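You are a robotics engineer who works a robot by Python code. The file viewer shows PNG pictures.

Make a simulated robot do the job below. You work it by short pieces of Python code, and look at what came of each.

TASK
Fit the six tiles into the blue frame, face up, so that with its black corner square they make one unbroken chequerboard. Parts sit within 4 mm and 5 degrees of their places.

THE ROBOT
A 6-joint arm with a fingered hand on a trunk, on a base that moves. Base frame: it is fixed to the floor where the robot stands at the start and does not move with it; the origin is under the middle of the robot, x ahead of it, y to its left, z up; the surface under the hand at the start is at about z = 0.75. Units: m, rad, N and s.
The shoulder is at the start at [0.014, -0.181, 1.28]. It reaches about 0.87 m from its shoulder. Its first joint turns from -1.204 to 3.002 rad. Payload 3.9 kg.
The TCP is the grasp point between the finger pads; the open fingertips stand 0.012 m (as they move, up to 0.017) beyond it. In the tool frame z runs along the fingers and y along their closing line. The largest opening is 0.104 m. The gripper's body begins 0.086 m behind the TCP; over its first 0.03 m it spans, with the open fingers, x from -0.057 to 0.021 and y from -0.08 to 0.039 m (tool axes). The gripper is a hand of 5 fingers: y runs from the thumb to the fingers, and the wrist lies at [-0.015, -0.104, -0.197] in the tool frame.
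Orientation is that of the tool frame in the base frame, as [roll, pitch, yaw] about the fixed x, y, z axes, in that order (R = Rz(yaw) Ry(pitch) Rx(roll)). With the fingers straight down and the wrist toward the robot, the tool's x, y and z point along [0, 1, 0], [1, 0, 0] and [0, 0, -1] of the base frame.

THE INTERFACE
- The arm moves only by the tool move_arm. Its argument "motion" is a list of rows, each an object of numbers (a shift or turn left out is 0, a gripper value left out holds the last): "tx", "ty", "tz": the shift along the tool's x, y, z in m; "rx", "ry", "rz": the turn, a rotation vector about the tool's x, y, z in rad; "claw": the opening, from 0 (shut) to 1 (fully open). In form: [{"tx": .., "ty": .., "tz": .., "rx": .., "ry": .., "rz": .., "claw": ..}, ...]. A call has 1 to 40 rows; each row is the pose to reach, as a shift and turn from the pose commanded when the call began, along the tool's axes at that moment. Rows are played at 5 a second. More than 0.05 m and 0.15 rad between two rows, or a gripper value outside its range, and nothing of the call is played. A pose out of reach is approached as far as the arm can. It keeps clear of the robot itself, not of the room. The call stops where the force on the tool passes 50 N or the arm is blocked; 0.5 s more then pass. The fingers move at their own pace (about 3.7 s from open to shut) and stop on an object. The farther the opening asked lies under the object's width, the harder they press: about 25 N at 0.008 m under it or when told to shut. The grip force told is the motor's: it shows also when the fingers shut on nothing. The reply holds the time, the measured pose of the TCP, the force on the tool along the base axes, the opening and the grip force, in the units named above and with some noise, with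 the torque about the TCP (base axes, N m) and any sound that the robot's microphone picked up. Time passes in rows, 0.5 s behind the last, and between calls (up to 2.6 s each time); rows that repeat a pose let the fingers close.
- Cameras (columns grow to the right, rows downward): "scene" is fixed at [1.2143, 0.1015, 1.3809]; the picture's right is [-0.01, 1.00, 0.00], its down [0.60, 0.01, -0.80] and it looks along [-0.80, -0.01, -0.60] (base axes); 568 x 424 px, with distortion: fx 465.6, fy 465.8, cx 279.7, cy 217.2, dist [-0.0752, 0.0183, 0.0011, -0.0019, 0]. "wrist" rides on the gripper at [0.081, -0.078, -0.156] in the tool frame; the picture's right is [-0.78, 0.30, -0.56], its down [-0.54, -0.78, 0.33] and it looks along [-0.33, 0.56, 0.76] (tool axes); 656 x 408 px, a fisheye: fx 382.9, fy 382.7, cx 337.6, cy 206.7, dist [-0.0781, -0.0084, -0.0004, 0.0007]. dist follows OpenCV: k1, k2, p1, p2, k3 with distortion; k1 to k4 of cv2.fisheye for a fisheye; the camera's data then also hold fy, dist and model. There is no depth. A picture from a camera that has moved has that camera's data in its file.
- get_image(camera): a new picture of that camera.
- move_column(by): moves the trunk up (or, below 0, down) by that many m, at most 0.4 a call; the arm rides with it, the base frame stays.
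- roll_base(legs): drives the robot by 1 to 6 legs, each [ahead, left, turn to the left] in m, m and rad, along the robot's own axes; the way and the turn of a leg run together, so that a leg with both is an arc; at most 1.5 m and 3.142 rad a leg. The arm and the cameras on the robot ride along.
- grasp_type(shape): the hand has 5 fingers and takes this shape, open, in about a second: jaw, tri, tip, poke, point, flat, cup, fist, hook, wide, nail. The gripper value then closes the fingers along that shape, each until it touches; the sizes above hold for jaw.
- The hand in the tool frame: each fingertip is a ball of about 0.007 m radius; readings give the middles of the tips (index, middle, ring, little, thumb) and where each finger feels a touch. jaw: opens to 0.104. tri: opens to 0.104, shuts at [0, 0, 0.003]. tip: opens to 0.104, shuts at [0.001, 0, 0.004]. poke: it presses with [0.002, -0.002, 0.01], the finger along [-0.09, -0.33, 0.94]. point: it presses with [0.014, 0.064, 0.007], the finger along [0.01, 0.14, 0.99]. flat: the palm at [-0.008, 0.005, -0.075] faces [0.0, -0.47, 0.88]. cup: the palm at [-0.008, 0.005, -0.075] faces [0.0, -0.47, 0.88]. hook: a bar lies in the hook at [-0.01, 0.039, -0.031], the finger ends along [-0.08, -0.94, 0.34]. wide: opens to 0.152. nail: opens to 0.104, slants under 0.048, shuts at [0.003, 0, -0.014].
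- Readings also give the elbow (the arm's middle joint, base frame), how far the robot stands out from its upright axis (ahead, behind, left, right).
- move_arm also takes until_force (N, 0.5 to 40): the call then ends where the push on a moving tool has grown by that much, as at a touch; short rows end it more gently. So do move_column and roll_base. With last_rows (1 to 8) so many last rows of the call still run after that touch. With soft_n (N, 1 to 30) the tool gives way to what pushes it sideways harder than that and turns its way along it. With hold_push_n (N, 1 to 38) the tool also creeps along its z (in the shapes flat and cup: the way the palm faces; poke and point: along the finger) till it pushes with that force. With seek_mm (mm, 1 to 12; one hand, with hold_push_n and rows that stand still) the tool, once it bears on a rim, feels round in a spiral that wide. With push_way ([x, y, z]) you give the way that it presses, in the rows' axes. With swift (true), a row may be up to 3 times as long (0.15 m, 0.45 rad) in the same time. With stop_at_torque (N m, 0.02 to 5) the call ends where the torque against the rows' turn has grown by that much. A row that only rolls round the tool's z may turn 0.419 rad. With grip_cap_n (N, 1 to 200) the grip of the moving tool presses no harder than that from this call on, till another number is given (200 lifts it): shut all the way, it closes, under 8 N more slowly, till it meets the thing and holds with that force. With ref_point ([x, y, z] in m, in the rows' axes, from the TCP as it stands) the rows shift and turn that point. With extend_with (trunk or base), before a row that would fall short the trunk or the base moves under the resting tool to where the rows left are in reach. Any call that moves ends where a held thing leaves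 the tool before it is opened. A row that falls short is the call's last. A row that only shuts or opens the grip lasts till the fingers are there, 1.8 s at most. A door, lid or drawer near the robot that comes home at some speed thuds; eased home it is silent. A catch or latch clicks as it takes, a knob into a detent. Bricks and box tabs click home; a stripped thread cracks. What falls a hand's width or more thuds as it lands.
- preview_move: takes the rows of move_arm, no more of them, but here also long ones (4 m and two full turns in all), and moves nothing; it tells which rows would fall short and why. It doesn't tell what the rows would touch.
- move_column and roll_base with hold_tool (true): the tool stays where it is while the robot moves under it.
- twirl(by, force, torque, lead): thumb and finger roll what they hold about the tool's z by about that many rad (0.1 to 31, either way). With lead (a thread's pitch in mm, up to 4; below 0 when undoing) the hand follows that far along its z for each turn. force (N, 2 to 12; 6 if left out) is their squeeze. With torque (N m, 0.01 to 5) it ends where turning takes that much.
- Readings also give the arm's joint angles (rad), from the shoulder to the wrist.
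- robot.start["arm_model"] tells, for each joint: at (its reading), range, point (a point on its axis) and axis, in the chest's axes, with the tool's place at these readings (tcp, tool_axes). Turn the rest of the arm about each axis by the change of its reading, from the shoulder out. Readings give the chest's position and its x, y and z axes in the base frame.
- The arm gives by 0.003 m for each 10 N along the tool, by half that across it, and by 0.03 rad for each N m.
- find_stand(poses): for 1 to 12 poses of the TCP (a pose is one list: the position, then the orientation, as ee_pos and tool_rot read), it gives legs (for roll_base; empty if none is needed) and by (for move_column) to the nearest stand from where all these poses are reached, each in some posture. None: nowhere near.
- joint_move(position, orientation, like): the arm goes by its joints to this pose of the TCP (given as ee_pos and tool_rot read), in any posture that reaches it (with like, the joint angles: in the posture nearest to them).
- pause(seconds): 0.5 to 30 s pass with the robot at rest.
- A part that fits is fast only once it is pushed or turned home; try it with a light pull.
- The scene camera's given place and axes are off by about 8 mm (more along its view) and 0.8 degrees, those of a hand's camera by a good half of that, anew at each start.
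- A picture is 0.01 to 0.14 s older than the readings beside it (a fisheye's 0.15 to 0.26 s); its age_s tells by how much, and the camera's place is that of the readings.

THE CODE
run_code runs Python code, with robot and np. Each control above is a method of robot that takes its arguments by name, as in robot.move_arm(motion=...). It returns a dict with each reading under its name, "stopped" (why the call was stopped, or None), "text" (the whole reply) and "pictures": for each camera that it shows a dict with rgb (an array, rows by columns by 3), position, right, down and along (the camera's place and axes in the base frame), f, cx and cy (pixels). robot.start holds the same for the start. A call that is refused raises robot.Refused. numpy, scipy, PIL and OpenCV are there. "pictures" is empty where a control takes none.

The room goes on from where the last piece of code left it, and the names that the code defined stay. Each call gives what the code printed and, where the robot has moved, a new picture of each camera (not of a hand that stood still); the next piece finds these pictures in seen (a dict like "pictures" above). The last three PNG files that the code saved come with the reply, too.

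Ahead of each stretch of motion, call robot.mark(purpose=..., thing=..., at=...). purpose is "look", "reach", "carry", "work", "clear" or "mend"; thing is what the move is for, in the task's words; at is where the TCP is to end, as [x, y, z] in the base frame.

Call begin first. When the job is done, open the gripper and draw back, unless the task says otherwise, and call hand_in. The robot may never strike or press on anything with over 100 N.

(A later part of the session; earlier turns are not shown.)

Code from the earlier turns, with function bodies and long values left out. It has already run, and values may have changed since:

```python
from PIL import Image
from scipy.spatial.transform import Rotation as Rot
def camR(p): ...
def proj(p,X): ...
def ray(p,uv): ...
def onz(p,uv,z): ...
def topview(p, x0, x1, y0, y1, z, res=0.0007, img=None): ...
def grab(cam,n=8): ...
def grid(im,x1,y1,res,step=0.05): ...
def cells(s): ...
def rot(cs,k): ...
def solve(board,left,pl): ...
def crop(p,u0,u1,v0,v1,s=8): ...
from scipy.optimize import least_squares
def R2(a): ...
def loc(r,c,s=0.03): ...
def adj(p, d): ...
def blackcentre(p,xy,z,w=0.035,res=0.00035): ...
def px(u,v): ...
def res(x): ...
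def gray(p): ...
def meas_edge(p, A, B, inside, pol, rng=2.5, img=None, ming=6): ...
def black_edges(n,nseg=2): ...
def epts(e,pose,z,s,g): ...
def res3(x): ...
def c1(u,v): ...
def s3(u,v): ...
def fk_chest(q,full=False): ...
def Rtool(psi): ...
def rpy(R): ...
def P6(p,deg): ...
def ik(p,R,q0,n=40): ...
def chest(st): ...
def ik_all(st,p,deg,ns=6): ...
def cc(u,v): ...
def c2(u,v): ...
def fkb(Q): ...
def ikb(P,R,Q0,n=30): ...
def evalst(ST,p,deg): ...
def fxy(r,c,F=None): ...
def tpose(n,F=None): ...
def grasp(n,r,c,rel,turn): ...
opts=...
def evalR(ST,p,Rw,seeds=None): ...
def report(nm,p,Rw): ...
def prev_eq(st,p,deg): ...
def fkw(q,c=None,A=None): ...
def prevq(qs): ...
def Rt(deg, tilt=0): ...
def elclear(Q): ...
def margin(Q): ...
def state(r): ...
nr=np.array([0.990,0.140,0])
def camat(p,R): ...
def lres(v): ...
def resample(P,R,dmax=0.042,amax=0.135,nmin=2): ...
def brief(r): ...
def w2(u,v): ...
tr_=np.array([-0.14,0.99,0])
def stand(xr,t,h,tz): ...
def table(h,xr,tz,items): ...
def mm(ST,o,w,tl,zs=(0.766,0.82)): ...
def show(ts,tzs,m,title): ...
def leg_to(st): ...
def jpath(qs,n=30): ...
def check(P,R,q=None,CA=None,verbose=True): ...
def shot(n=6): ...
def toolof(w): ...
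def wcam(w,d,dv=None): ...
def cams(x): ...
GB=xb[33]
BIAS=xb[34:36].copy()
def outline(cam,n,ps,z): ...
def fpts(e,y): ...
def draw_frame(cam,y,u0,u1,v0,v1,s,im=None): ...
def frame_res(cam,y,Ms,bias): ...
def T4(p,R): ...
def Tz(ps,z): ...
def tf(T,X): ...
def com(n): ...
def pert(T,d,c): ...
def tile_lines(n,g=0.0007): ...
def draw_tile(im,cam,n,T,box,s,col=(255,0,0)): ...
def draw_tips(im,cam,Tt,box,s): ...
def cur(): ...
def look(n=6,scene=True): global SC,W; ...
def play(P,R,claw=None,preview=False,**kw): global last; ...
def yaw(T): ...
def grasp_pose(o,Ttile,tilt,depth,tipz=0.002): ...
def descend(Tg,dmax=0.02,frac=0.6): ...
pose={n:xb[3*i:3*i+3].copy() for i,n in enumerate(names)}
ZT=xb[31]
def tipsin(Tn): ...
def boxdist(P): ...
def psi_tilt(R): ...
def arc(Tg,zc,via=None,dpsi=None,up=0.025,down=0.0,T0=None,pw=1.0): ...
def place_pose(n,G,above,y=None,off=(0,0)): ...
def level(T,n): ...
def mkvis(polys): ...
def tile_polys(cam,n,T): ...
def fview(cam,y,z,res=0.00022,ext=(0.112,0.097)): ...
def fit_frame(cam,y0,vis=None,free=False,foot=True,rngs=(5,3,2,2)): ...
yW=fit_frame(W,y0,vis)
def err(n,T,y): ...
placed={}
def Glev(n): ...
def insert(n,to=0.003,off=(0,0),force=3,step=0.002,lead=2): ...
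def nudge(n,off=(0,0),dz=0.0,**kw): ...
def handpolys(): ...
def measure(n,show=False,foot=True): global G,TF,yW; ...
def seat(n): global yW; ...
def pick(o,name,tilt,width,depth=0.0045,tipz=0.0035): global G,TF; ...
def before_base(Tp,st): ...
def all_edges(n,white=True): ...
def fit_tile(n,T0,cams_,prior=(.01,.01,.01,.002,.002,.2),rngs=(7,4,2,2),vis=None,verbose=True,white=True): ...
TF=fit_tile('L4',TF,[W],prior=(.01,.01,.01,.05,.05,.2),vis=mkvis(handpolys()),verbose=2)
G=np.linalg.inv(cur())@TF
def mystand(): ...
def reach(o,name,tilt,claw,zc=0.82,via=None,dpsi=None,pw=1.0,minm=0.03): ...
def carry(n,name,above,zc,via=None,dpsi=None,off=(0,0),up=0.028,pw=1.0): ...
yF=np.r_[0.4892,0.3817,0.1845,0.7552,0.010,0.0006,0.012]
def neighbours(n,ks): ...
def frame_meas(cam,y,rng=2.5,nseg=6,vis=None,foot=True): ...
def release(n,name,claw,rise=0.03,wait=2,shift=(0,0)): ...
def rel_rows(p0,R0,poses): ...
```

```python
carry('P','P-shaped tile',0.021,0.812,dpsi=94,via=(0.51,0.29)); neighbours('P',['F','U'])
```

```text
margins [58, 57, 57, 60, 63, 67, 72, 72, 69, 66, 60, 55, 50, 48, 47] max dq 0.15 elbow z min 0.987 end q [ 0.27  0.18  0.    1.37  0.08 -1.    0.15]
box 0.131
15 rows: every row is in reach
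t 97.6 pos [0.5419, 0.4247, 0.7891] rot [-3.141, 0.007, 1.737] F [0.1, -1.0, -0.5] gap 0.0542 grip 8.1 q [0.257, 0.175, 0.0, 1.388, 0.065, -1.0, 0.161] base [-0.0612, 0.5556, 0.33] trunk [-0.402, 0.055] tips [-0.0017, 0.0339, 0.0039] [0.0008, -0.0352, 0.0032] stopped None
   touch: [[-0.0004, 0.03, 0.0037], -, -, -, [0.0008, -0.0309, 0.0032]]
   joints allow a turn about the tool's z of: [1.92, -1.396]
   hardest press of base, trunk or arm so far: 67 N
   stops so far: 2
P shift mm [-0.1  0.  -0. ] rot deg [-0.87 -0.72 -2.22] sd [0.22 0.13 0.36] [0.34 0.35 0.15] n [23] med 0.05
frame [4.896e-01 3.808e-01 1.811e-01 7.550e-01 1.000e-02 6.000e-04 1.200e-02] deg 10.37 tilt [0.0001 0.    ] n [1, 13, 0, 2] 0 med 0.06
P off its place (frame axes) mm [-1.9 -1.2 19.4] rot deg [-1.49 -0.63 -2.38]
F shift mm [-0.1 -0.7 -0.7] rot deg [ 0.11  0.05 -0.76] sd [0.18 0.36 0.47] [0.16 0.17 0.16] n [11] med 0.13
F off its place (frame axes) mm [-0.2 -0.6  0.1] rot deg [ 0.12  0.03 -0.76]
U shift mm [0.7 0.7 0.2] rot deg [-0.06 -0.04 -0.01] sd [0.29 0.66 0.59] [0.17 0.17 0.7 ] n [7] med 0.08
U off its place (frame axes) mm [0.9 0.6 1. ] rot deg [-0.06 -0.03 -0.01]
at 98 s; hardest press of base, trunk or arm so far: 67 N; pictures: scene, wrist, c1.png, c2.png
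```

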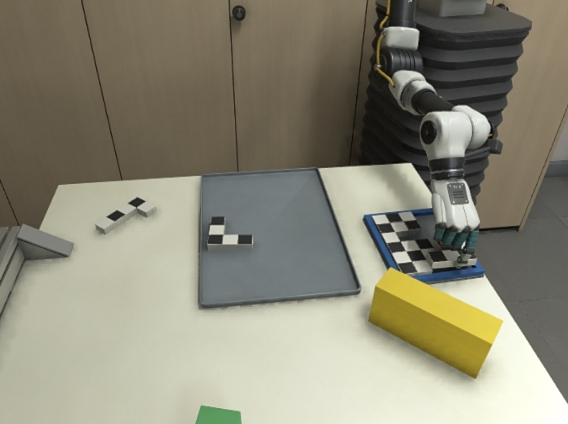

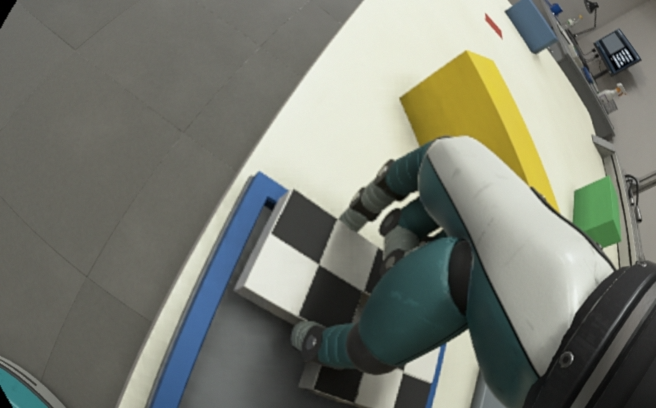

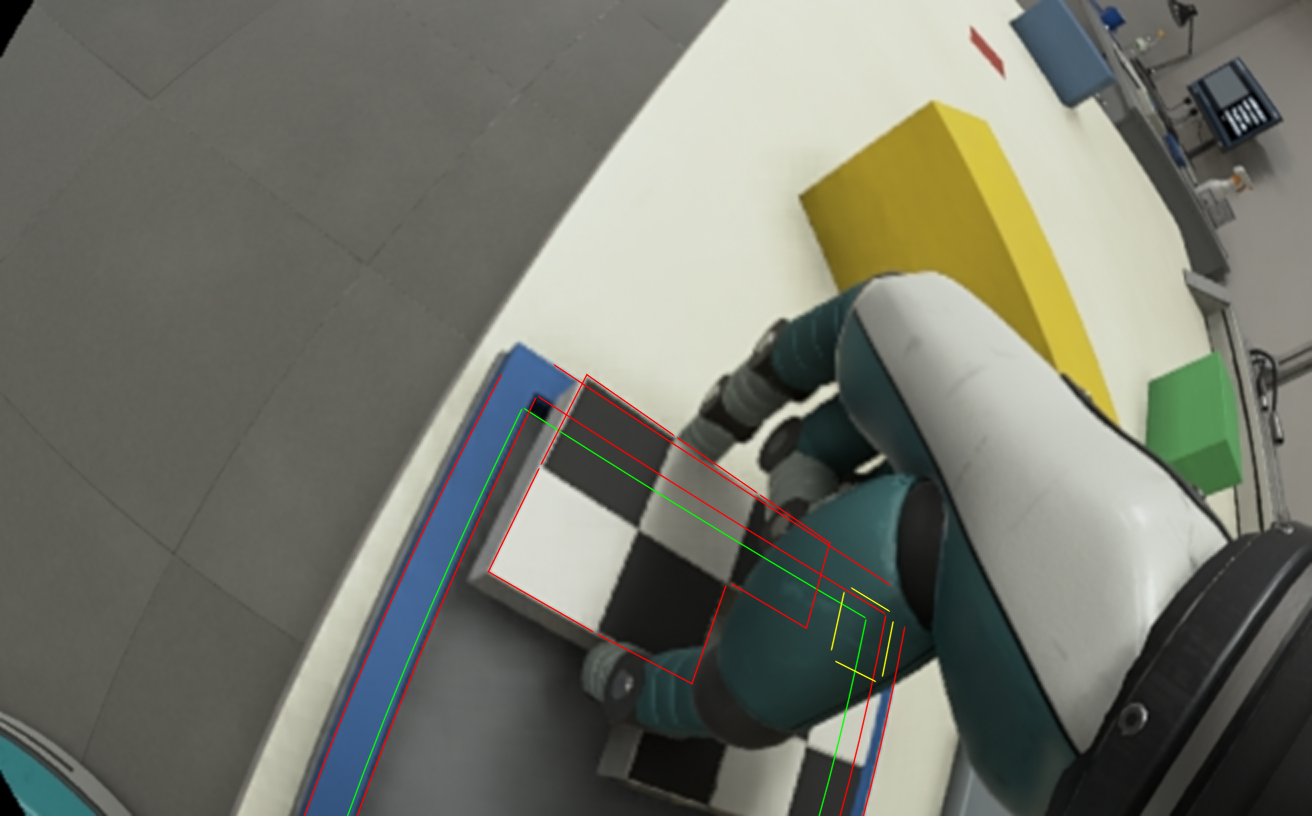

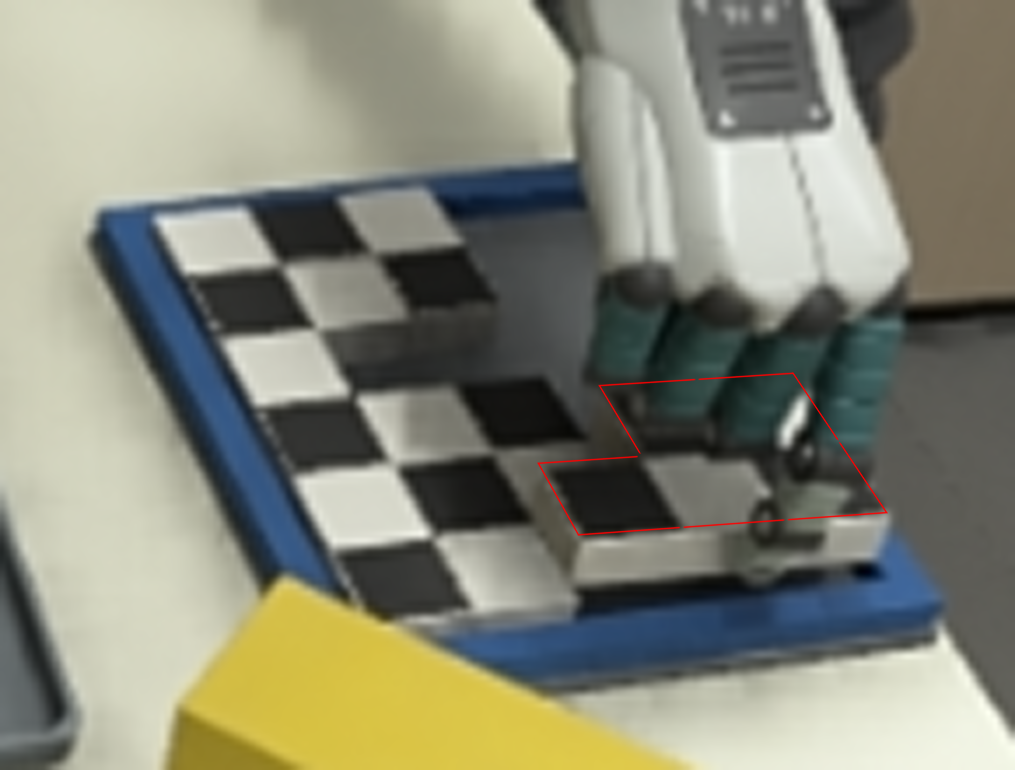

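```python
Tg=place_pose('P',G,0.019,yW,off=(0.0003,0.0002))
play(*descend(Tg,dmax=0.003)); measure('P'); neighbours('P',['F','U'])
box=(395,495,225,295); Image.fromarray(draw_tile(crop(SC,*box,10),SC,'P',TF,box,10)).save('c2.png')
```

```text
t 98.4 pos [0.5433, 0.4271, 0.7888] rot [-3.125, -0.025, 1.782] F [-0.3, 0.8, -1.3] gap 0.0538 grip 8.2 q [0.272, 0.195, 0.0, 1.379, 0.152, -1.014, 0.105] base [-0.0612, 0.5556, 0.33] trunk [-0.402, 0.055] tips [-0.0017, 0.0339, 0.0039] [0.0, -0.0356, 0.0034] stopped None
   touch: [[-0.0014, 0.0299, 0.0036], -, -, -, [0.0004, -0.0308, 0.0034]]
   joints allow a turn about the tool's z of: [1.92, -1.396]
   hardest press of base, trunk or arm so far: 67 N
   stops so far: 2
P shift mm [ 0.1 -0.4  0.1] rot deg [-0.5   0.07  1.07] sd [0.21 0.11 0.34] [0.34 0.33 0.14] n [23] med 0.05
frame [4.279e-01 3.696e-01 1.893e-01 7.552e-01 1.000e-02 6.000e-04 1.200e-02] deg 10.84 tilt [-0. -0.] n [0, 5, 0, 0] 0 med 0.01
P off its place (frame axes) mm [63.2 -0.5 18.5] rot deg [-0.05  0.49  0.79]
F shift mm [-0.2  1.3 -0. ] rot deg [-0.01 -0.    0.09] sd [1.98 0.8  0.59] [0.17 0.17 1.11] n [2] med 0.79
F off its place (frame axes) mm [0.  1.4 0.8] rot deg [-0.01 -0.    0.09]
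U not seen
U off its place (frame axes) mm [0.  0.  0.8] rot deg [0. 0. 0.]
at 98 s; hardest press of base, trunk or arm so far: 67 N; pictures: scene, wrist, c2.png
```

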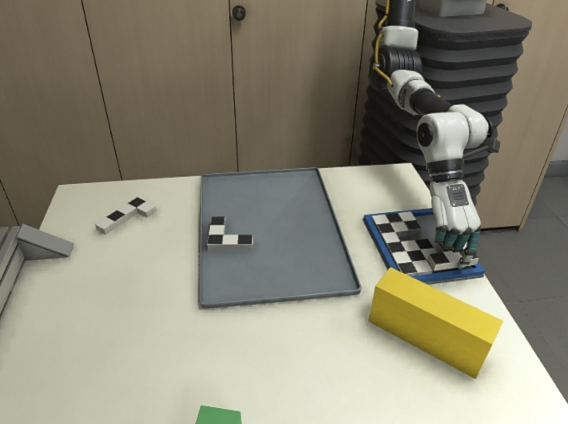

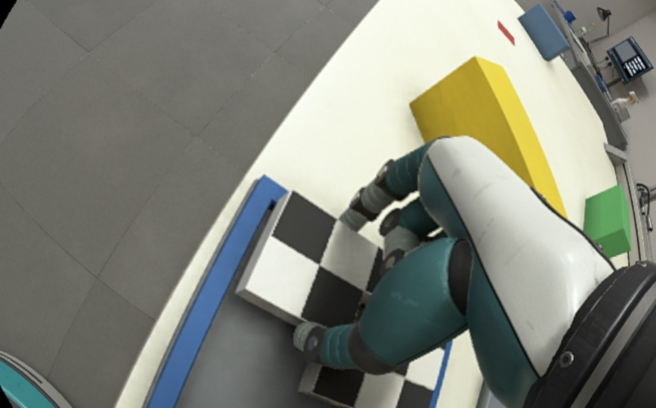

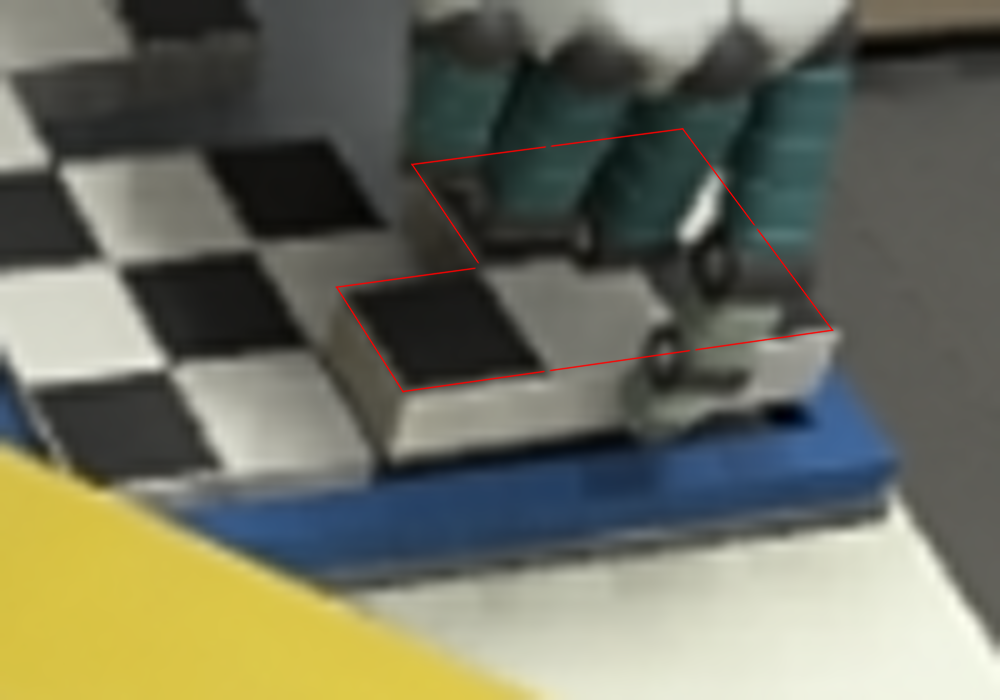

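```python
def frame_meas(cam,y,rng=2.5,nseg=6,vis=None,foot=True):
    out=[]; rgb=np.asarray(cam['rgb'],float); Y=rgb@[.299,.587,.114]; Bl=rgb[...,2]-rgb[...,0]
    for side in range(4):
        Ls=(0.075,0.09)[side%2]
        for kind in('in','out','foot'):
            ts=np.linspace(-0.94,0.94,nseg+1)
            if kind=='out': ex=1+np.array([0.0,0.005,0.0105])/Ls; ts=np.r_[-ex[::-1],ts,ex]
            for t0,t1 in zip(ts[:-1],ts[1:]):
                e=(side,kind,t0,t1); A_,B_,C_=fpts(e,y); M0=(A_+B_)/2; nn=(M0-C_)/np.linalg.norm(M0-C_); v=cam['position']-M0
                sl=v@nn/v[2]; wpx=abs(sl)*0.010*np.linalg.norm(proj(cam,M0+nn*.001)-proj(cam,M0))*1000
                if vis is not None and not(vis(cam,A_) and vis(cam,B_) and vis(cam,M0)): continue
                if kind=='in': pol=-1; ok=sl>-0.02 and foot
                elif kind=='foot': pol=-1; ok=sl<0 and wpx>2.5 and foot
                else: pol=-1 if sl>0 else 1; ok=sl<-0.2 or (sl>0 and wpx>2.0)
                m=meas_edge(cam,A_,B_,C_,pol,rng=rng,img=Y,ming=8) if ok else None
                if m: out.append(('f',e,m,pol*min(1,m[2]/50)))
                elif (kind=='out' and (sl<0 or wpx<=2)) or (kind=='in' and ok):
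                    m=meas_edge(cam,A_,B_,C_,-1 if kind=='out' else 1,rng=rng,img=Bl,ming=8)
                    if m: out.append(('f',e,m,0))
    for e in black_edges('#'):
        A_,B_,C_=epts(e,np.r_[fxy(0,4,y),y[2]],y[3]+0.0168,0.03,GB)
        if vis is not None and not(vis(cam,A_) and vis(cam,B_)): continue
        m=meas_edge(cam,A_,B_,C_,1,rng=rng,ming=12)
        if m: out.append(('b',e,m,1))
    return out
def fit_frame(cam,y0,vis=None,free=False,foot=True,rngs=(5,3,2,2)):
    z=np.r_[y0,np.zeros(2)]; fe=cam['model']=='fisheye'
    for rng in rngs:
        Wc=adj(cam,np.r_[0,0,0,z[7:],0]); Mw=frame_meas(Wc,z[:7],rng if fe else 2,14 if fe else 8,vis,foot)
        f=least_squares(lambda z:np.r_[frame_res(adj(cam,np.r_[0,0,0,z[7:],0]),z[:7],Mw,BIAS[int(fe)]),np.repeat(np.r_[z[7:]/0.001,(z[:4]-y0[:4])/[0.001,0.001,0.004,0.0007],(z[4:7]-y0[4:7])/(0.001 if free else 1e-5)]/3,9)],z,x_scale=0.01,loss='soft_l1'); z=f.x
    y=z[:7].copy(); c=Rot.from_rotvec(-np.r_[z[7:],0]).apply(np.r_[y[:2],y[3]]-cam['position'])+cam['position']; y[[0,1,3]]=c
    print('frame d mm',((y-y0)[[0,1,3]]*1000).round(1),'deg',np.degrees(y[2]).round(2),'tilt',z[7:].round(4),'n',[sum(m[0]=='f' and m[1][0]==s for m in Mw) for s in range(4)],sum(m[0]=='b' for m in Mw),'med',(np.median(np.abs(f.fun[:len(Mw)]))*.25).round(2))
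    return y
measure('P'); neighbours('P',['F','U'])
box=(130,460,160,408); Image.fromarray(draw_tile(draw_frame(W,yW,*box,3),W,'P',TF,box,3)).save('c1.png')
```

```text
P shift mm [-0.  0.  0.] rot deg [ 0.    0.   -0.01] sd [0.21 0.11 0.35] [0.34 0.33 0.14] n [23] med 0.05
frame d mm [ 1.7 -0.7 -1.5] deg 11.07 tilt [-0.0002 -0.    ] n [2, 21, 0, 3] 0 med 0.1
P off its place (frame axes) mm [-0.6 -0.1 20. ] rot deg [-0.05  0.49  0.56]
F shift mm [-0.4 -0.8 -0.7] rot deg [ 0.13  0.07 -0.7 ] sd [0.16 0.37 0.48] [0.17 0.17 0.19] n [10] med 0.1
F off its place (frame axes) mm [-0.5 -0.7  0.1] rot deg [ 0.14  0.05 -0.7 ]
U shift mm [0.4 0.8 0.1] rot deg [-0.02 -0.01  0.24] sd [0.28 0.55 0.59] [0.17 0.17 0.68] n [5] med 0.07
U off its place (frame axes) mm [0.6 0.7 0.9] rot deg [-0.02 -0.01  0.24]
at 98 s; hardest press of base, trunk or arm so far: 67 N; pictures: c1.png
```

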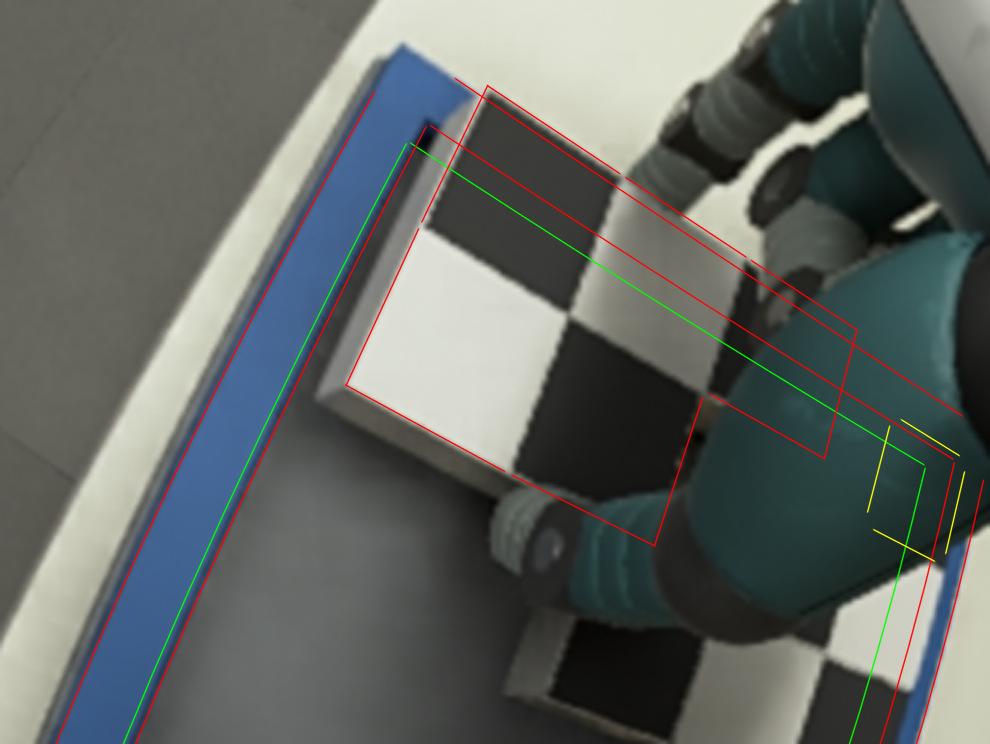

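```python
insert('P',to=0.006,off=(-0.0001,0.0002),step=0.002,lead=2); measure('P'); neighbours('P',['F'])
box=(395,495,225,295); Image.fromarray(crop(SC,*box,10)).save('c2.png')
```

```text
t 101.1 pos [0.543, 0.429, 0.7786] rot [-3.125, -0.026, 1.771] F [-1.9, -1.8, 0.1] gap 0.0538 grip 8.0 q [0.276, 0.185, 0.0, 1.342, 0.136, -0.984, 0.113] base [-0.0612, 0.5556, 0.33] trunk [-0.402, 0.055] tips [-0.0017, 0.0339, 0.0039] [0.0007, -0.0363, 0.0024] stopped stopped in row 10: the force on the tool changed by as much as was asked; the commanded pose now lies on the row's line, as far along as the tool got
   touch: [[-0.0017, 0.0295, 0.0048], -, -, -, [0.0002, -0.0296, 0.0028]]
   joints allow a turn about the tool's z of: [1.745, -1.222]
   hardest press of base, trunk or arm so far: 67 N
   stops so far: 2
torque [-0.02, 0.02, -0.03]
P shift mm [-2.8  1.1  4.8] rot deg [ 5.76 -5.68  1.15] sd [0.25 0.12 0.44] [0.43 0.42 0.18] n [20] med 0.05
frame d mm [ 0.9 -0.6  0.1] deg 10.54 tilt [0.0002 0.0003] n [2, 16, 0, 2] 0 med 0.05
P off its place (frame axes) mm [-2.1  3.5 14. ] rot deg [ 4.54 -6.13  1.66]
F shift mm [ 0.1 -0.6 -0.7] rot deg [ 0.15  0.07 -0.77] sd [0.17 0.34 0.46] [0.17 0.17 0.12] n [11] med 0.11
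F off its place (frame axes) mm [ 0.  -0.7  0.1] rot deg [ 0.16  0.05 -0.77]
at 101 s; hardest press of base, trunk or arm so far: 67 N; pictures: scene, wrist, c2.png
```

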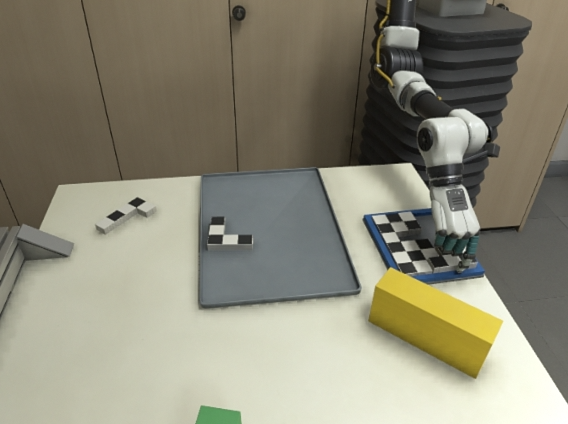

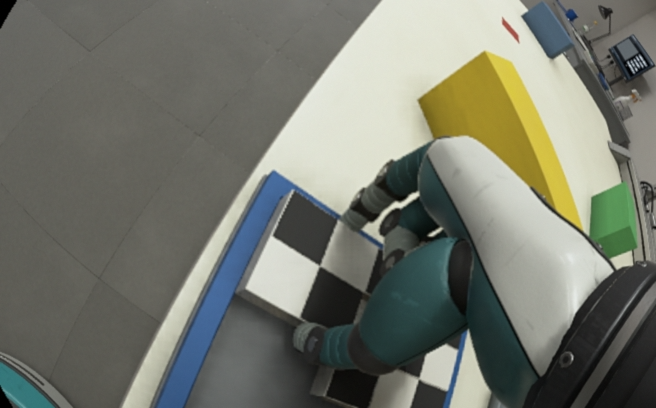

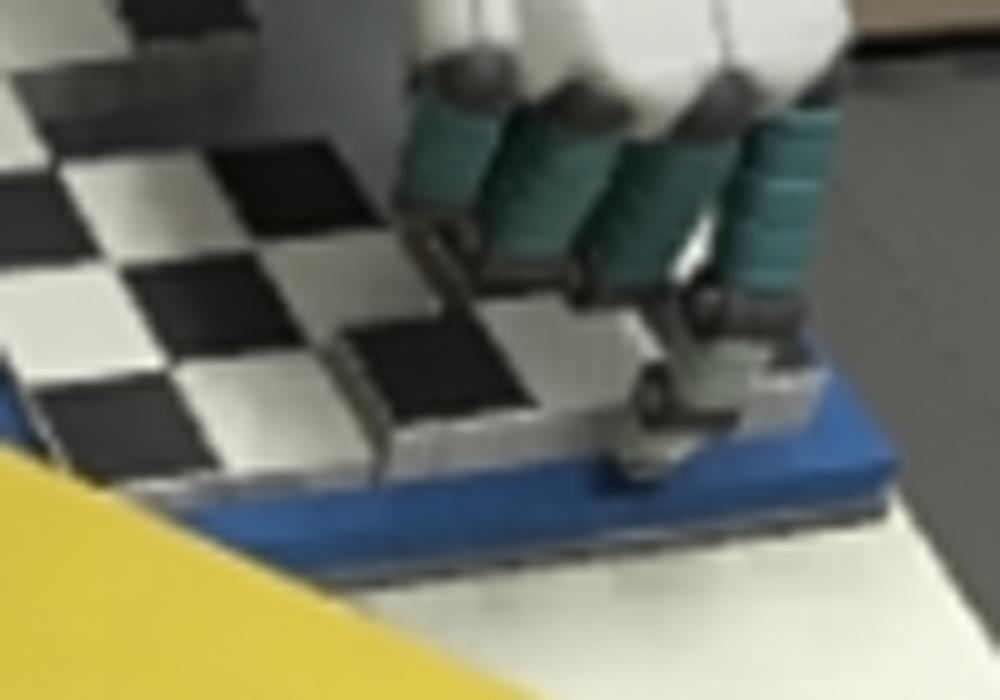

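```python
TF=fit_tile('P',Tz(tpose('P',yW),yW[3]+0.016+0.009),[W],prior=(.004,.004,.002,.015,.015,.05),vis=mkvis(handpolys()),white=False,verbose=2,rngs=(5,3,2,2)); err('P',TF,yW); tipsin(TF); G=np.linalg.inv(cur())@TF
box=(200,400,160,380); Image.fromarray(draw_tile(draw_frame(W,yW,*box,4),W,'P',TF,box,4)).save('c1.png')
```

```text
P shift mm [ 0.2  1.3 -0.6] rot deg [ 0.15  0.69 -0.1 ] sd [0.3  0.13 0.51] [0.49 0.35 0.24] n [17] med 0.04
[-0.2  0.  -0.1 -0.   0.1 -0.4  0.1  0.1 -0.  -0.   0.  -0.   0.  -0.
 -0.1 -0.   0.1] [1 1 1 1 1 1 1 1 1 1 1 1 1 1 1 1 1]
P off its place (frame axes) mm [0.4 1.2 8.4] rot deg [ 0.28  0.65 -0.1 ]
tips in tile frame [array([-0.0255, -0.0494, -0.0045]), array([-0.0244,  0.0208, -0.0025])] tcp [-0.0245 -0.0155 -0.0003]
at 101 s; hardest press of base, trunk or arm so far: 67 N; pictures: c1.png
```

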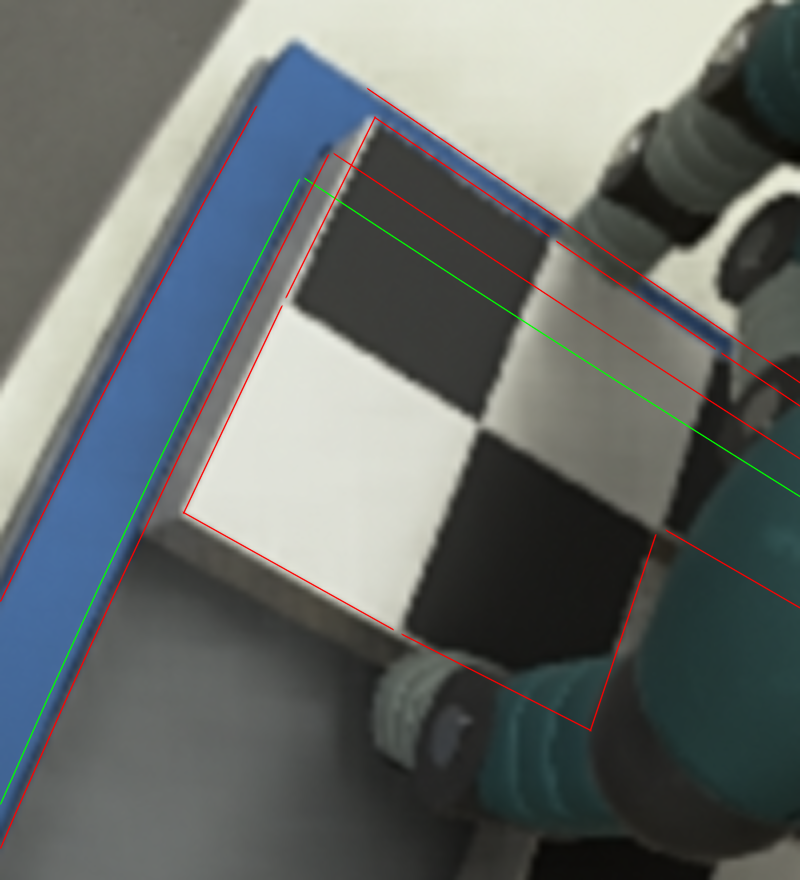

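```python
release('P','P-shaped tile',0.68,shift=(-0.0003,-0.0007))
```

```text
t 103.5 pos [0.5449, 0.4269, 0.8079] rot [-3.126, -0.028, 1.773] F [-1.0, -0.3, -0.8] gap 0.072 grip 0.0 q [0.278, 0.202, 0.0, 1.429, 0.15, -1.072, 0.122] base [-0.0613, 0.5556, 0.33] trunk [-0.402, 0.055] tips [0.0002, 0.0424, 0.0029] [-0.001, -0.0443, 0.0027] stopped None
   joints allow a turn about the tool's z of: [1.92, -1.396]
   hardest press of base, trunk or arm so far: 67 N
   stops so far: 2
frame d mm [ 0.9 -1.4  3.2] deg 10.62 tilt [0.0006 0.0004] n [10, 13, 0, 2] 0 med 0.07
P shift mm [-0.3 -0.3  1.7] rot deg [0.3  0.08 0.09] sd [0.19 0.11 0.4 ] [0.27 0.29 0.13] n [34] med 0.09
P off its place (frame axes) mm [-0.3 -0.2  1.7] rot deg [0.31 0.02 0.09]
F shift mm [-0.3 -0.2  0.9] rot deg [ 0.29  0.26 -0.8 ] sd [0.23 0.43 0.58] [0.23 0.52 0.12] n [11] med 0.05
F off its place (frame axes) mm [-0.4 -0.1  0.9] rot deg [ 0.33  0.2  -0.8 ]
L4 not seen
L4 off its place (frame axes) mm [0. 0. 0.] rot deg [0. 0. 0.]
U shift mm [0.8 0.9 0.5] rot deg [-0.12 -0.08  0.33] sd [0.67 1.18 1.84] [0.57 0.57 0.78] n [5] med 0.06
U off its place (frame axes) mm [0.9 0.7 0.5] rot deg [-0.13 -0.06  0.33]
at 104 s; hardest press of base, trunk or arm so far: 67 N; pictures: scene, wrist, c2.png
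```

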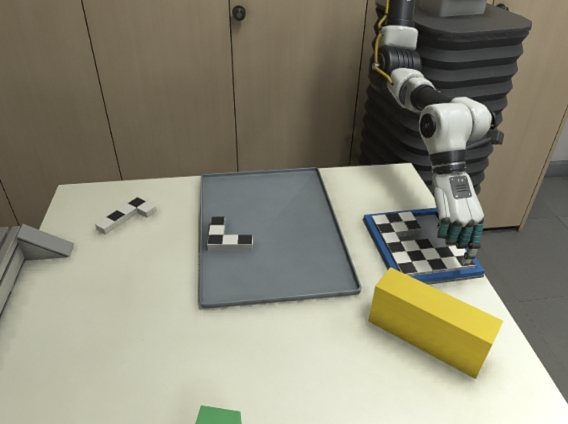

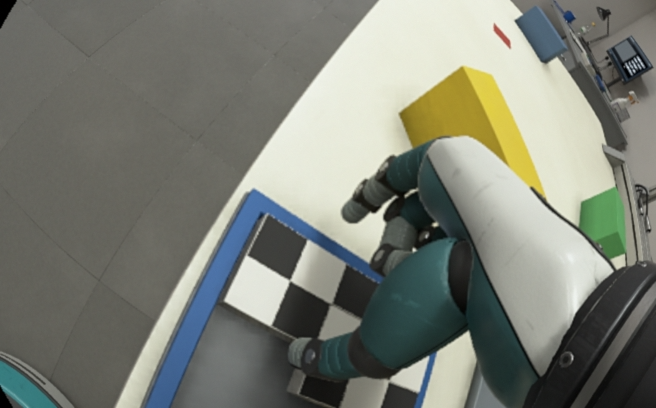

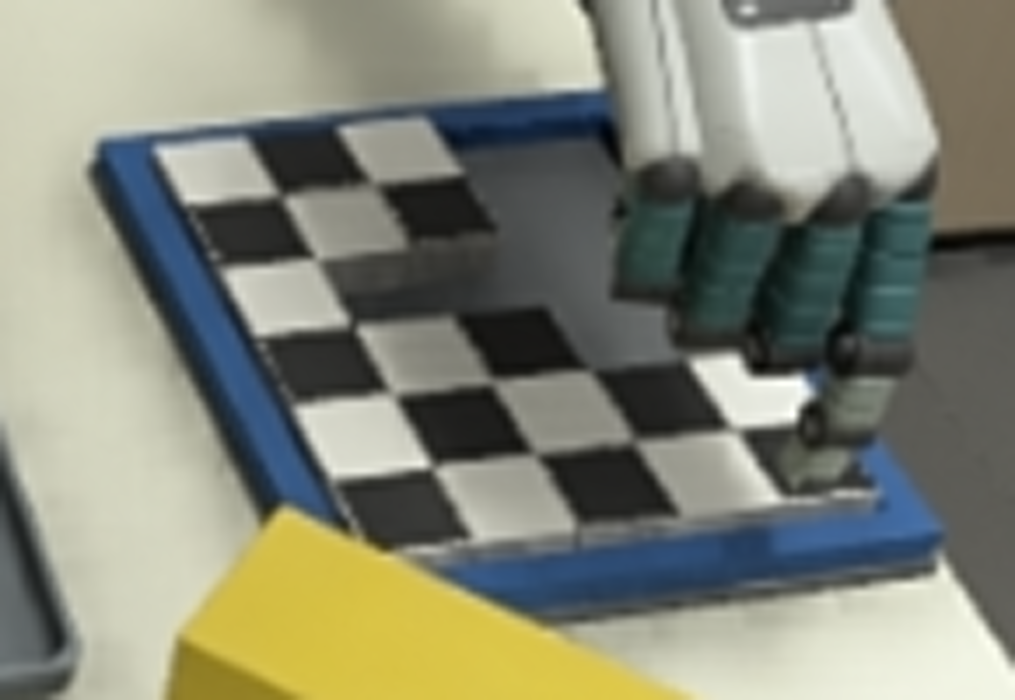

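```python
ts=np.arange(0.2,0.66,0.02)
for h in(15,11): table(h,0.012,0.02,[(opts[3],0),(opts[3],8),(opts[8],0),(opts[9],0)])
```

```text
--- h 15 xr 0.012 trunk 0.02 
                   20 22 24 26 28 30 32 34 36 38 40 42 44 46 48 50 52 54 56 58 60 62 64
 L5 t  0 pk  -123   9 13 17 21 26 31 36 32  9  .  .  .  .  .  .  .  .  .  .  .  .  .  .
 L5 t  0 pl   101   .  0  3  6  9 13 16 17 18 20 24 29 35 34 34 33 33 33 33 33 33 33 33
 L5 t  8 pk  -123  16 19 23 27 32 36 41 46 43 26  .  .  .  .  .  .  .  .  .  .  .  .  .
 L5 t  8 pl   101   .  .  .  . 13 16 19 22 26 30 33 32 30 29 28 27 26 26 26 25 25 25  .
  V t  0 pk     2  56 69 74 80 84 86 89 93 97101 97 91 85 77 67 56 40  .  .  .  .  .  .
  V t  0 pl   101   .  2  6  5  2  1  2  4  8 14 21 29 32 31 31 31 31 32 32 32 32 32 32
  V t  0 pk   -88   8 19 29 31 33 34 36 39 42 45 48 52 56 53 44 33 18  .  .  .  .  .  .
  V t  0 pl    11   .  .  .  .  .  .  .  .  .  .  .  .  .  .  .  2 16 30 44 58 69 74 79
--- h 11 xr 0.012 trunk 0.02 
                   20 22 24 26 28 30 32 34 36 38 40 42 44 46 48 50 52 54 56 58 60 62 64
 L5 t  0 pk  -123  11 15 18 23 27 33 36 19  .  .  .  .  .  .  .  .  .  .  .  .  .  .  .
 L5 t  0 pl   101   .  .  .  1  4  7 10 14 17 21 25 29 33 34 33 32 32 31 31 31 31 31 31
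 L5 t  8 pk  -123  18 21 24 28 33 37 42 46 32 12  .  .  .  .  .  .  .  .  .  .  .  .  .
 L5 t  8 pl   101   .  .  .  .  .  . 13 16 20 23 27 30 32 30 29 28 27 27 26 21  3  .  .
  V t  0 pk     2  35 49 63 71 76 81 85 90 94 97 92 86 79 71 61 48 28  .  .  .  .  .  .
  V t  0 pl   101   .  .  0  3  7  7  6  6  9 12 17 24 30 30 29 29 29 29 29 29 29 29 29
  V t  0 pk   -88   .  8 18 28 37 39 40 43 45 48 51 55 51 43 33 20  .  .  .  .  .  .  .
  V t  0 pl    11   .  .  .  .  .  .  .  .  .  .  .  .  .  .  .  .  . 11 24 38 51 63 71
at 104 s; hardest press of base, trunk or arm so far: 67 N; pictures: none, as the robot has not moved
```

```python
ts=np.arange(0.3,0.41,0.01); table(15,0.012,0.02,[(opts[3],8),(opts[8],6),(opts[8],10),(opts[8],14)])
stC=stand(0.012,0.35,15,0.02)
Tp=grasp_pose(opts[3],Tz(pose['L5'],ZT),8,-0.045,0.004); Tg=before_base(Tp,stC); print(Tp[:3,3],Tg[:3,3],psi_tilt(Tg[:3,:3]))
P_,R_=arc(Tg,0.825,up=0,dpsi=-130,via=(0.47,0.2)); m,_=check(P_,R_); print('box',boxdist(P_).round(3).min(),leg_to(stC))
```

```text
--- h 15 xr 0.012 trunk 0.02 
                   30 31 32 33 34 35 36 37 38 39 40
 L5 t  8 pk  -123  36 39 41 44 46 49 43 35 26 14  .
 L5 t  8 pl   101  16 17 19 21 22 24 26 28 30 32 33
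  V t  6 pk     2  88 89 91 93 95 97 99102 99 96 93
  V t  6 pl   101  19 19 19 20 21 23 24 26 29 29 28
  V t 10 pk     2  89 91 93 95 97 99102 99 96 93 89
  V t 10 pl   101  20 22 23 25 27 29 29 28 28 27 26
  V t 14 pk     2  91 93 95 97 99101 98 95 92 88 85
  V t 14 pl   101  21 23 25 26 28 29 28 27 26 25 24
[ 0.39893118 -0.24267028  0.81495681] [ 0.41400259 -0.00416078  0.81495681] (np.float64(-119.1373505801016), np.float64(8.000000000000002))
margins [57, 63, 69, 73, 78, 82, 78, 75, 71, 66, 62, 58, 55, 51, 48, 46, 44, 44, 44] max dq 0.16 elbow z min 0.992 end q [ 0.09  0.79  0.    1.1   0.2  -1.56  2.21]
box 0.138 [-0.037361887438292024, -0.20549628926890717, -0.06820061220085061]
at 104 s; hardest press of base, trunk or arm so far: 67 N; pictures: none, as the robot has not moved
```

```python
r=play(P_,R_,preview=True)
if 'every row' in r['text']:
    robot.mark(purpose='reach',thing='long L tile',at=(Tp[:3,3]-[0,0,0.049]).tolist())
    play(P_,R_,claw=0.44)
    last=robot.roll_base(legs=[leg_to(stC)]); brief(last)
    x_,y_,h_=last['robot x, y, heading']; print('room',np.array([x_,y_,0])@nr,np.array([x_,y_,0])@tr_)
    look(); SC4=SC
    box=(120,480,100,408); Image.fromarray(draw_tile(draw_tips(crop(W,*box,2),W,cur(),box,2),W,'L5',Tz(pose['L5'],ZT),box,2)).save('c1.png')
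    st=mystand()
    for o,tls in((opts[3],(5,8,11)),(opts[8],(6,10,14))):
        for tl in tls: print(o,tl,[ (float(mm([st],o,w,tl,(0.77,))[0].round(2)),float(mm([st],o,w,tl,(0.81,))[0].round(2))) for w in(0,1)])
```

```text
19 rows: every row is in reach
t 107.8 pos [0.4143, -0.0026, 0.8169] rot [-3.14, -0.14, -0.509] F [0.3, 0.4, 0.0] gap 0.046 grip 0.1 q [0.065, 0.796, 0.0, 1.143, 0.211, -1.587, 2.225] base [-0.0612, 0.5556, 0.33] trunk [-0.402, 0.055] tips [0.0004, 0.0294, 0.0048] [-0.0001, -0.0311, 0.0033] stopped None
   joints allow a turn about the tool's z of: [0.698, -1.745]
   hardest press of base, trunk or arm so far: 67 N
   stops so far: 2
t 110.7 pos [0.4038, -0.2311, 0.8163] rot [-3.141, -0.141, -0.568] F [0.9, -0.3, 0.2] gap 0.046 grip 0.1 q [0.063, 0.796, 0.0, 1.145, 0.209, -1.587, 2.225] base [-0.039, 0.3522, 0.273] trunk [-0.402, 0.055] tips [0.0004, 0.0294, 0.0048] [-0.0001, -0.0311, 0.0033] stopped None
   hardest press of base, trunk or arm so far: 67 N
   stops so far: 2
room 0.010698000000000008 0.354138
('L5', 3.2, 0, 90, 224) 5 [(0.41, 0.46), (0.27, 0.26)]
('L5', 3.2, 0, 90, 224) 8 [(0.49, 0.48), (0.27, 0.26)]
('L5', 3.2, 0, 90, 224) 11 [(0.55, 0.5), (0.28, 0.27)]
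('V', 3.85, 1, 90, 99) 6 [(1.07, 0.96), (0.31, 0.26)]
('V', 3.85, 1, 90, 99) 10 [(1.05, 0.98), (0.32, 0.28)]
('V', 3.85, 1, 90, 99) 14 [(1.01, 1.01), (0.33, 0.27)]
at 111 s; hardest press of base, trunk or arm so far: 67 N; pictures: scene, wrist, c1.png
```

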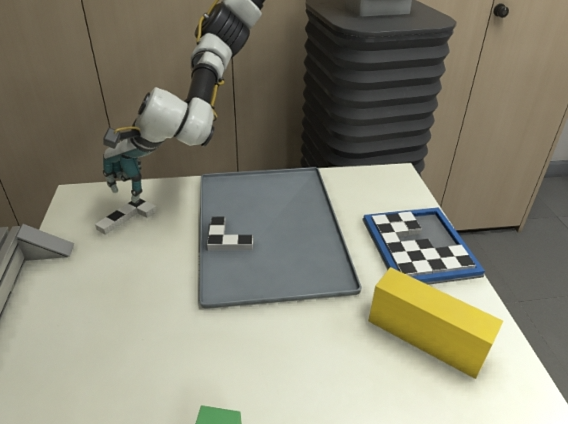

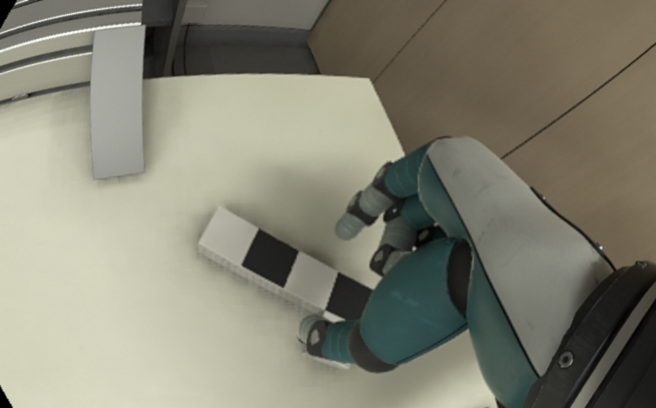

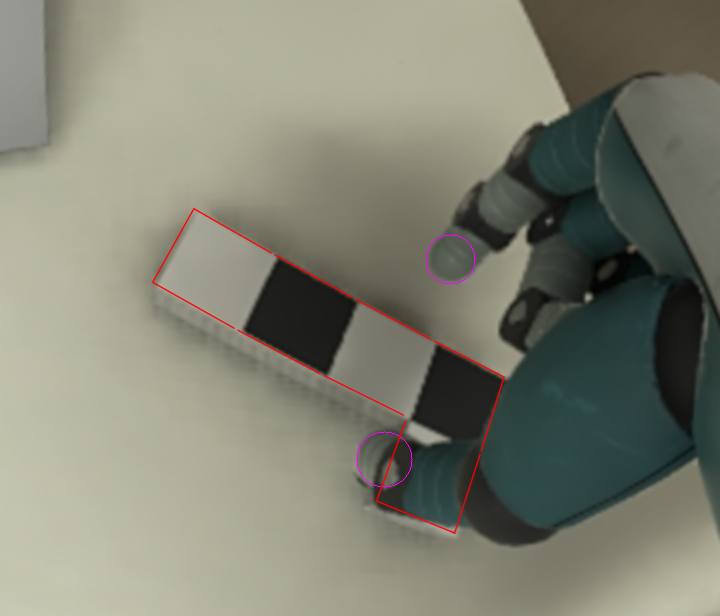

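```python
pick(opts[3],'long L tile',6,0.029,depth=0.0032)
box=(160,440,150,408); Image.fromarray(draw_tile(draw_tips(crop(W,*box,3),W,cur(),box,3),W,'L5',TF,box,3)).save('c1.png')
Tg=place_pose('L5',G,0.022); P_,R_=arc(Tg,0.815,dpsi=224,via=(0.43,0.1),up=0.03); m,_=check(P_,R_); print(len(P_),P_[::4].round(3))
yS=fit_frame(SC4,yF,foot=False)
for k in placed: err(k,fit_tile(k,Tz(tpose(k,yS),yS[3]+0.0168),[SC4],prior=(.002,.002,.0002,.001,.001,.02),rngs=(2,2,2),white=False),yS)
```

```text
L5 shift mm [-1.2  1.3  0.5] rot deg [-0.    0.01 -0.08] sd [0.12 0.1  0.3 ] [0.11 0.11 0.15] n [27] med 0.06
t 113.7 pos [0.3987, -0.2427, 0.7662] rot [3.139, -0.102, -0.577] F [0.6, -0.4, -0.5] gap 0.0272 grip 8.2 q [0.215, 0.703, 0.0, 0.817, 0.094, -1.408, 2.143] base [-0.039, 0.3522, 0.273] trunk [-0.402, 0.055] tips [0.0003, 0.0193, 0.0041] [-0.0002, -0.0196, 0.0032] stopped None
   mean force: [0.01, 0.01, 0.06]
   touch: [[-0.0008, 0.0149, 0.0038], -, -, -, [0.0001, -0.0132, 0.0025]]
   joints allow a turn about the tool's z of: [0.175, -1.745]
   hardest press of base, trunk or arm so far: 67 N
   stops so far: 2
L5 shift mm [ 0.5 -1.7  0.2] rot deg [ 0.31  0.19 -0.62] sd [0.1  0.09 0.3 ] [0.45 0.54 0.17] n [18] med 0.06
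tips in tile frame [array([-0.0525, -0.0489, -0.0043]), array([-0.0536, -0.01  , -0.0036])] tcp [-0.0535 -0.0296 -0.0003]
margins [50, 48, 47, 49, 51, 54, 58, 62, 67, 72, 72, 69, 66, 64, 62, 61, 60, 60, 60, 61, 63, 62, 51, 40, 28, 18, 12, 10, 14, 23, 27, 26] max dq 0.18 elbow z min 0.977 end q [ 0.6  -0.13  0.    1.    0.54 -1.58 -1.37]
32 [[ 0.399 -0.243  0.781]
 [ 0.407 -0.164  0.809]
 [ 0.415 -0.071  0.813]
 [ 0.423  0.022  0.815]
 [ 0.431  0.115  0.815]
 [ 0.439  0.207  0.814]
 [ 0.446  0.298  0.811]
 [ 0.454  0.389  0.805]]
frame d mm [-1.3  1.1 -0.2] deg 10.59 tilt [0.     0.0004] n [9, 14, 14, 9] 8 med 0.1
F shift mm [ 1.1 -0.6 -0. ] rot deg [ 0.   -0.   -0.25] sd [0.29 0.2  0.2 ] [0.06 0.06 0.45] n [24] med 0.06
F off its place (frame axes) mm [ 1.  -0.8  0.8] rot deg [ 0.   -0.   -0.25]
L4 shift mm [ 1.2 -0.6 -0. ] rot deg [ 0.  -0.   0.4] sd [0.53 0.21 0.2 ] [0.06 0.06 0.61] n [23] med 0.13
L4 off its place (frame axes) mm [ 1.1 -0.8  0.8] rot deg [ 0.  -0.   0.4]
U shift mm [ 1.6  0.4 -0. ] rot deg [-0.01  0.01 -0.01] sd [0.4  0.33 0.2 ] [0.06 0.06 0.52] n [24] med 0.18
U off its place (frame axes) mm [1.6 0.1 0.8] rot deg [-0.01  0.01 -0.01]
P shift mm [ 1.  -1.3  0. ] rot deg [ 0.01 -0.   -0.25] sd [0.3 0.2 0.2] [0.06 0.06 0.36] n [36] med 0.12
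P off its place (frame axes) mm [ 0.7 -1.4  0.8] rot deg [ 0.   -0.   -0.25]
at 114 s; hardest press of base, trunk or arm so far: 67 N; pictures: scene, wrist, c1.png
```

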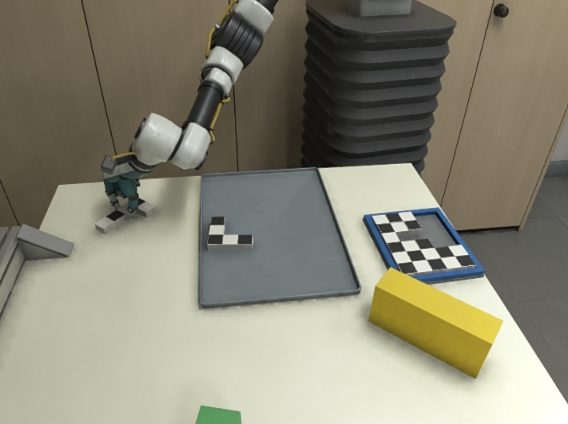

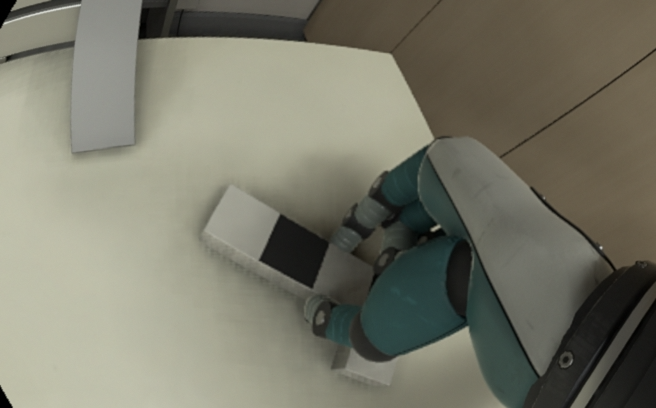

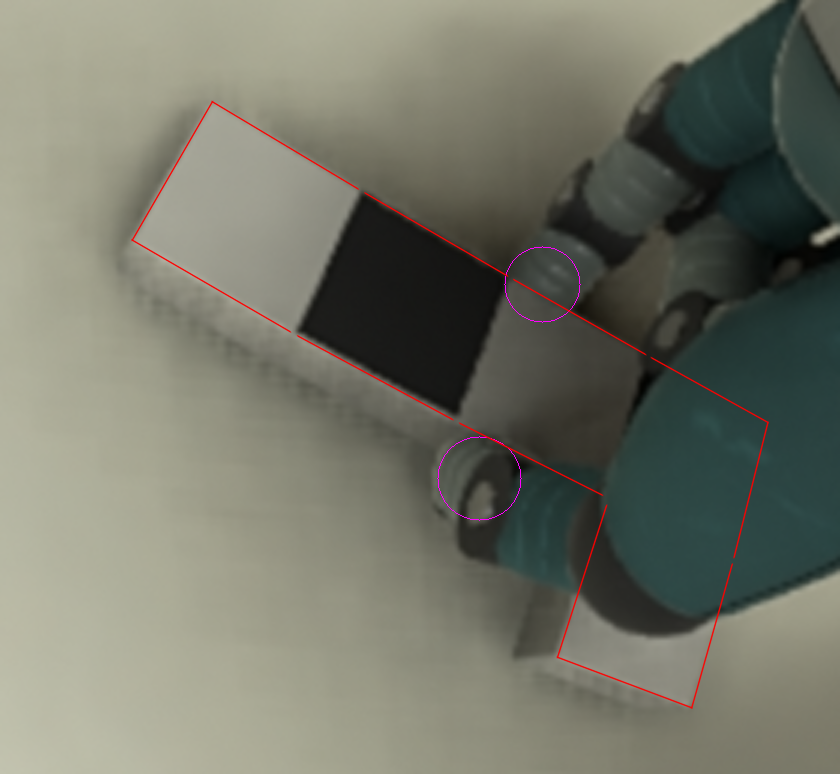

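```python
def measure(n,show=False,foot=True):
    global TF,yW,G
    look(); hp=handpolys(); TF=fit_tile(n,cur()@G,[W],prior=(.002,.002,.0012,.015,.015,.05),vis=mkvis(hp),rngs=(6,3,2,2))
    polys=hp+tile_polys(W,n,TF)
    for k,Tk in placed.items(): polys+=tile_polys(W,k,Tz(yF,yF[3])@Tk)
    yW=fit_frame(W,yF,mkvis(polys),foot=foot); err(n,TF,yW); G=np.linalg.inv(cur())@TF
    if show:
        box=(120,500,90,408); Image.fromarray(draw_tile(draw_frame(W,yW,*box,3),W,n,TF,box,3)).save('c1.png')
G0=G.copy()
carry('L5','long L tile',0.023,0.815,dpsi=224,via=(0.48,0.1),up=0.03); neighbours('L5',['L4','U','F'])
```

```text
margins [50, 49, 48, 50, 52, 55, 59, 63, 68, 73, 78, 83, 81, 79, 77, 76, 75, 75, 75, 72, 69, 62, 52, 43, 35, 28, 24, 22, 24, 29, 28, 26] max dq 0.17 elbow z min 0.984 end q [ 0.6  -0.13  0.    1.01  0.54 -1.59 -1.37]
box 0.161
32 rows: every row is in reach
t 120.6 pos [0.4585, 0.4396, 0.794] rot [3.136, -0.103, -2.948] F [-0.3, -0.7, 0.3] gap 0.0255 grip 7.8 q [0.59, -0.14, 0.0, 1.037, 0.539, -1.599, -1.358] base [-0.039, 0.3522, 0.273] trunk [-0.402, 0.055] tips [0.0003, 0.0193, 0.0041] [-0.0006, -0.0199, 0.0026] stopped None
   touch: [[-0.0004, 0.0146, 0.0042], -, -, -, [-0.0011, -0.0143, 0.0034]]
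   joints allow a turn about the tool's z of: [0.349, -0.349]
   hardest press of base, trunk or arm so far: 67 N
   stops so far: 2
L5 shift mm [ 0.4 -0.2  0.1] rot deg [0.61 0.75 0.84] sd [0.06 0.16 0.37] [0.43 0.47 0.18] n [22] med 0.06
frame d mm [ 1.3  0.5 -0.8] deg 10.64 tilt [ 0. -0.] n [4, 1, 15, 0] 0 med 0.03
L5 off its place (frame axes) mm [ 1.1  1.3 24.4] rot deg [0.83 0.63 0.56]
L4 shift mm [ 0.3 -0.3  0.2] rot deg [0.01 0.03 0.66] sd [0.05 0.06 0.28] [0.17 0.17 0.11] n [25] med 0.07
L4 off its place (frame axes) mm [ 0.3 -0.4  1. ] rot deg [0.01 0.03 0.66]
U shift mm [1.  0.2 0. ] rot deg [0.   0.   0.11] sd [0.22 0.32 0.6 ] [0.17 0.17 0.52] n [4] med 0.03
U off its place (frame axes) mm [ 1.  -0.   0.8] rot deg [0.   0.   0.11]
F shift mm [1.2 0.6 0.1] rot deg [ 0.   -0.    1.64] sd [0.31 0.22 0.6 ] [0.17 0.17 0.25] n [7] med 0.24
F off its place (frame axes) mm [1.3 0.4 0.9] rot deg [ 0.   -0.    1.64]
at 121 s; hardest press of base, trunk or arm so far: 67 N; pictures: scene, wrist, c1.png, c2.png
```

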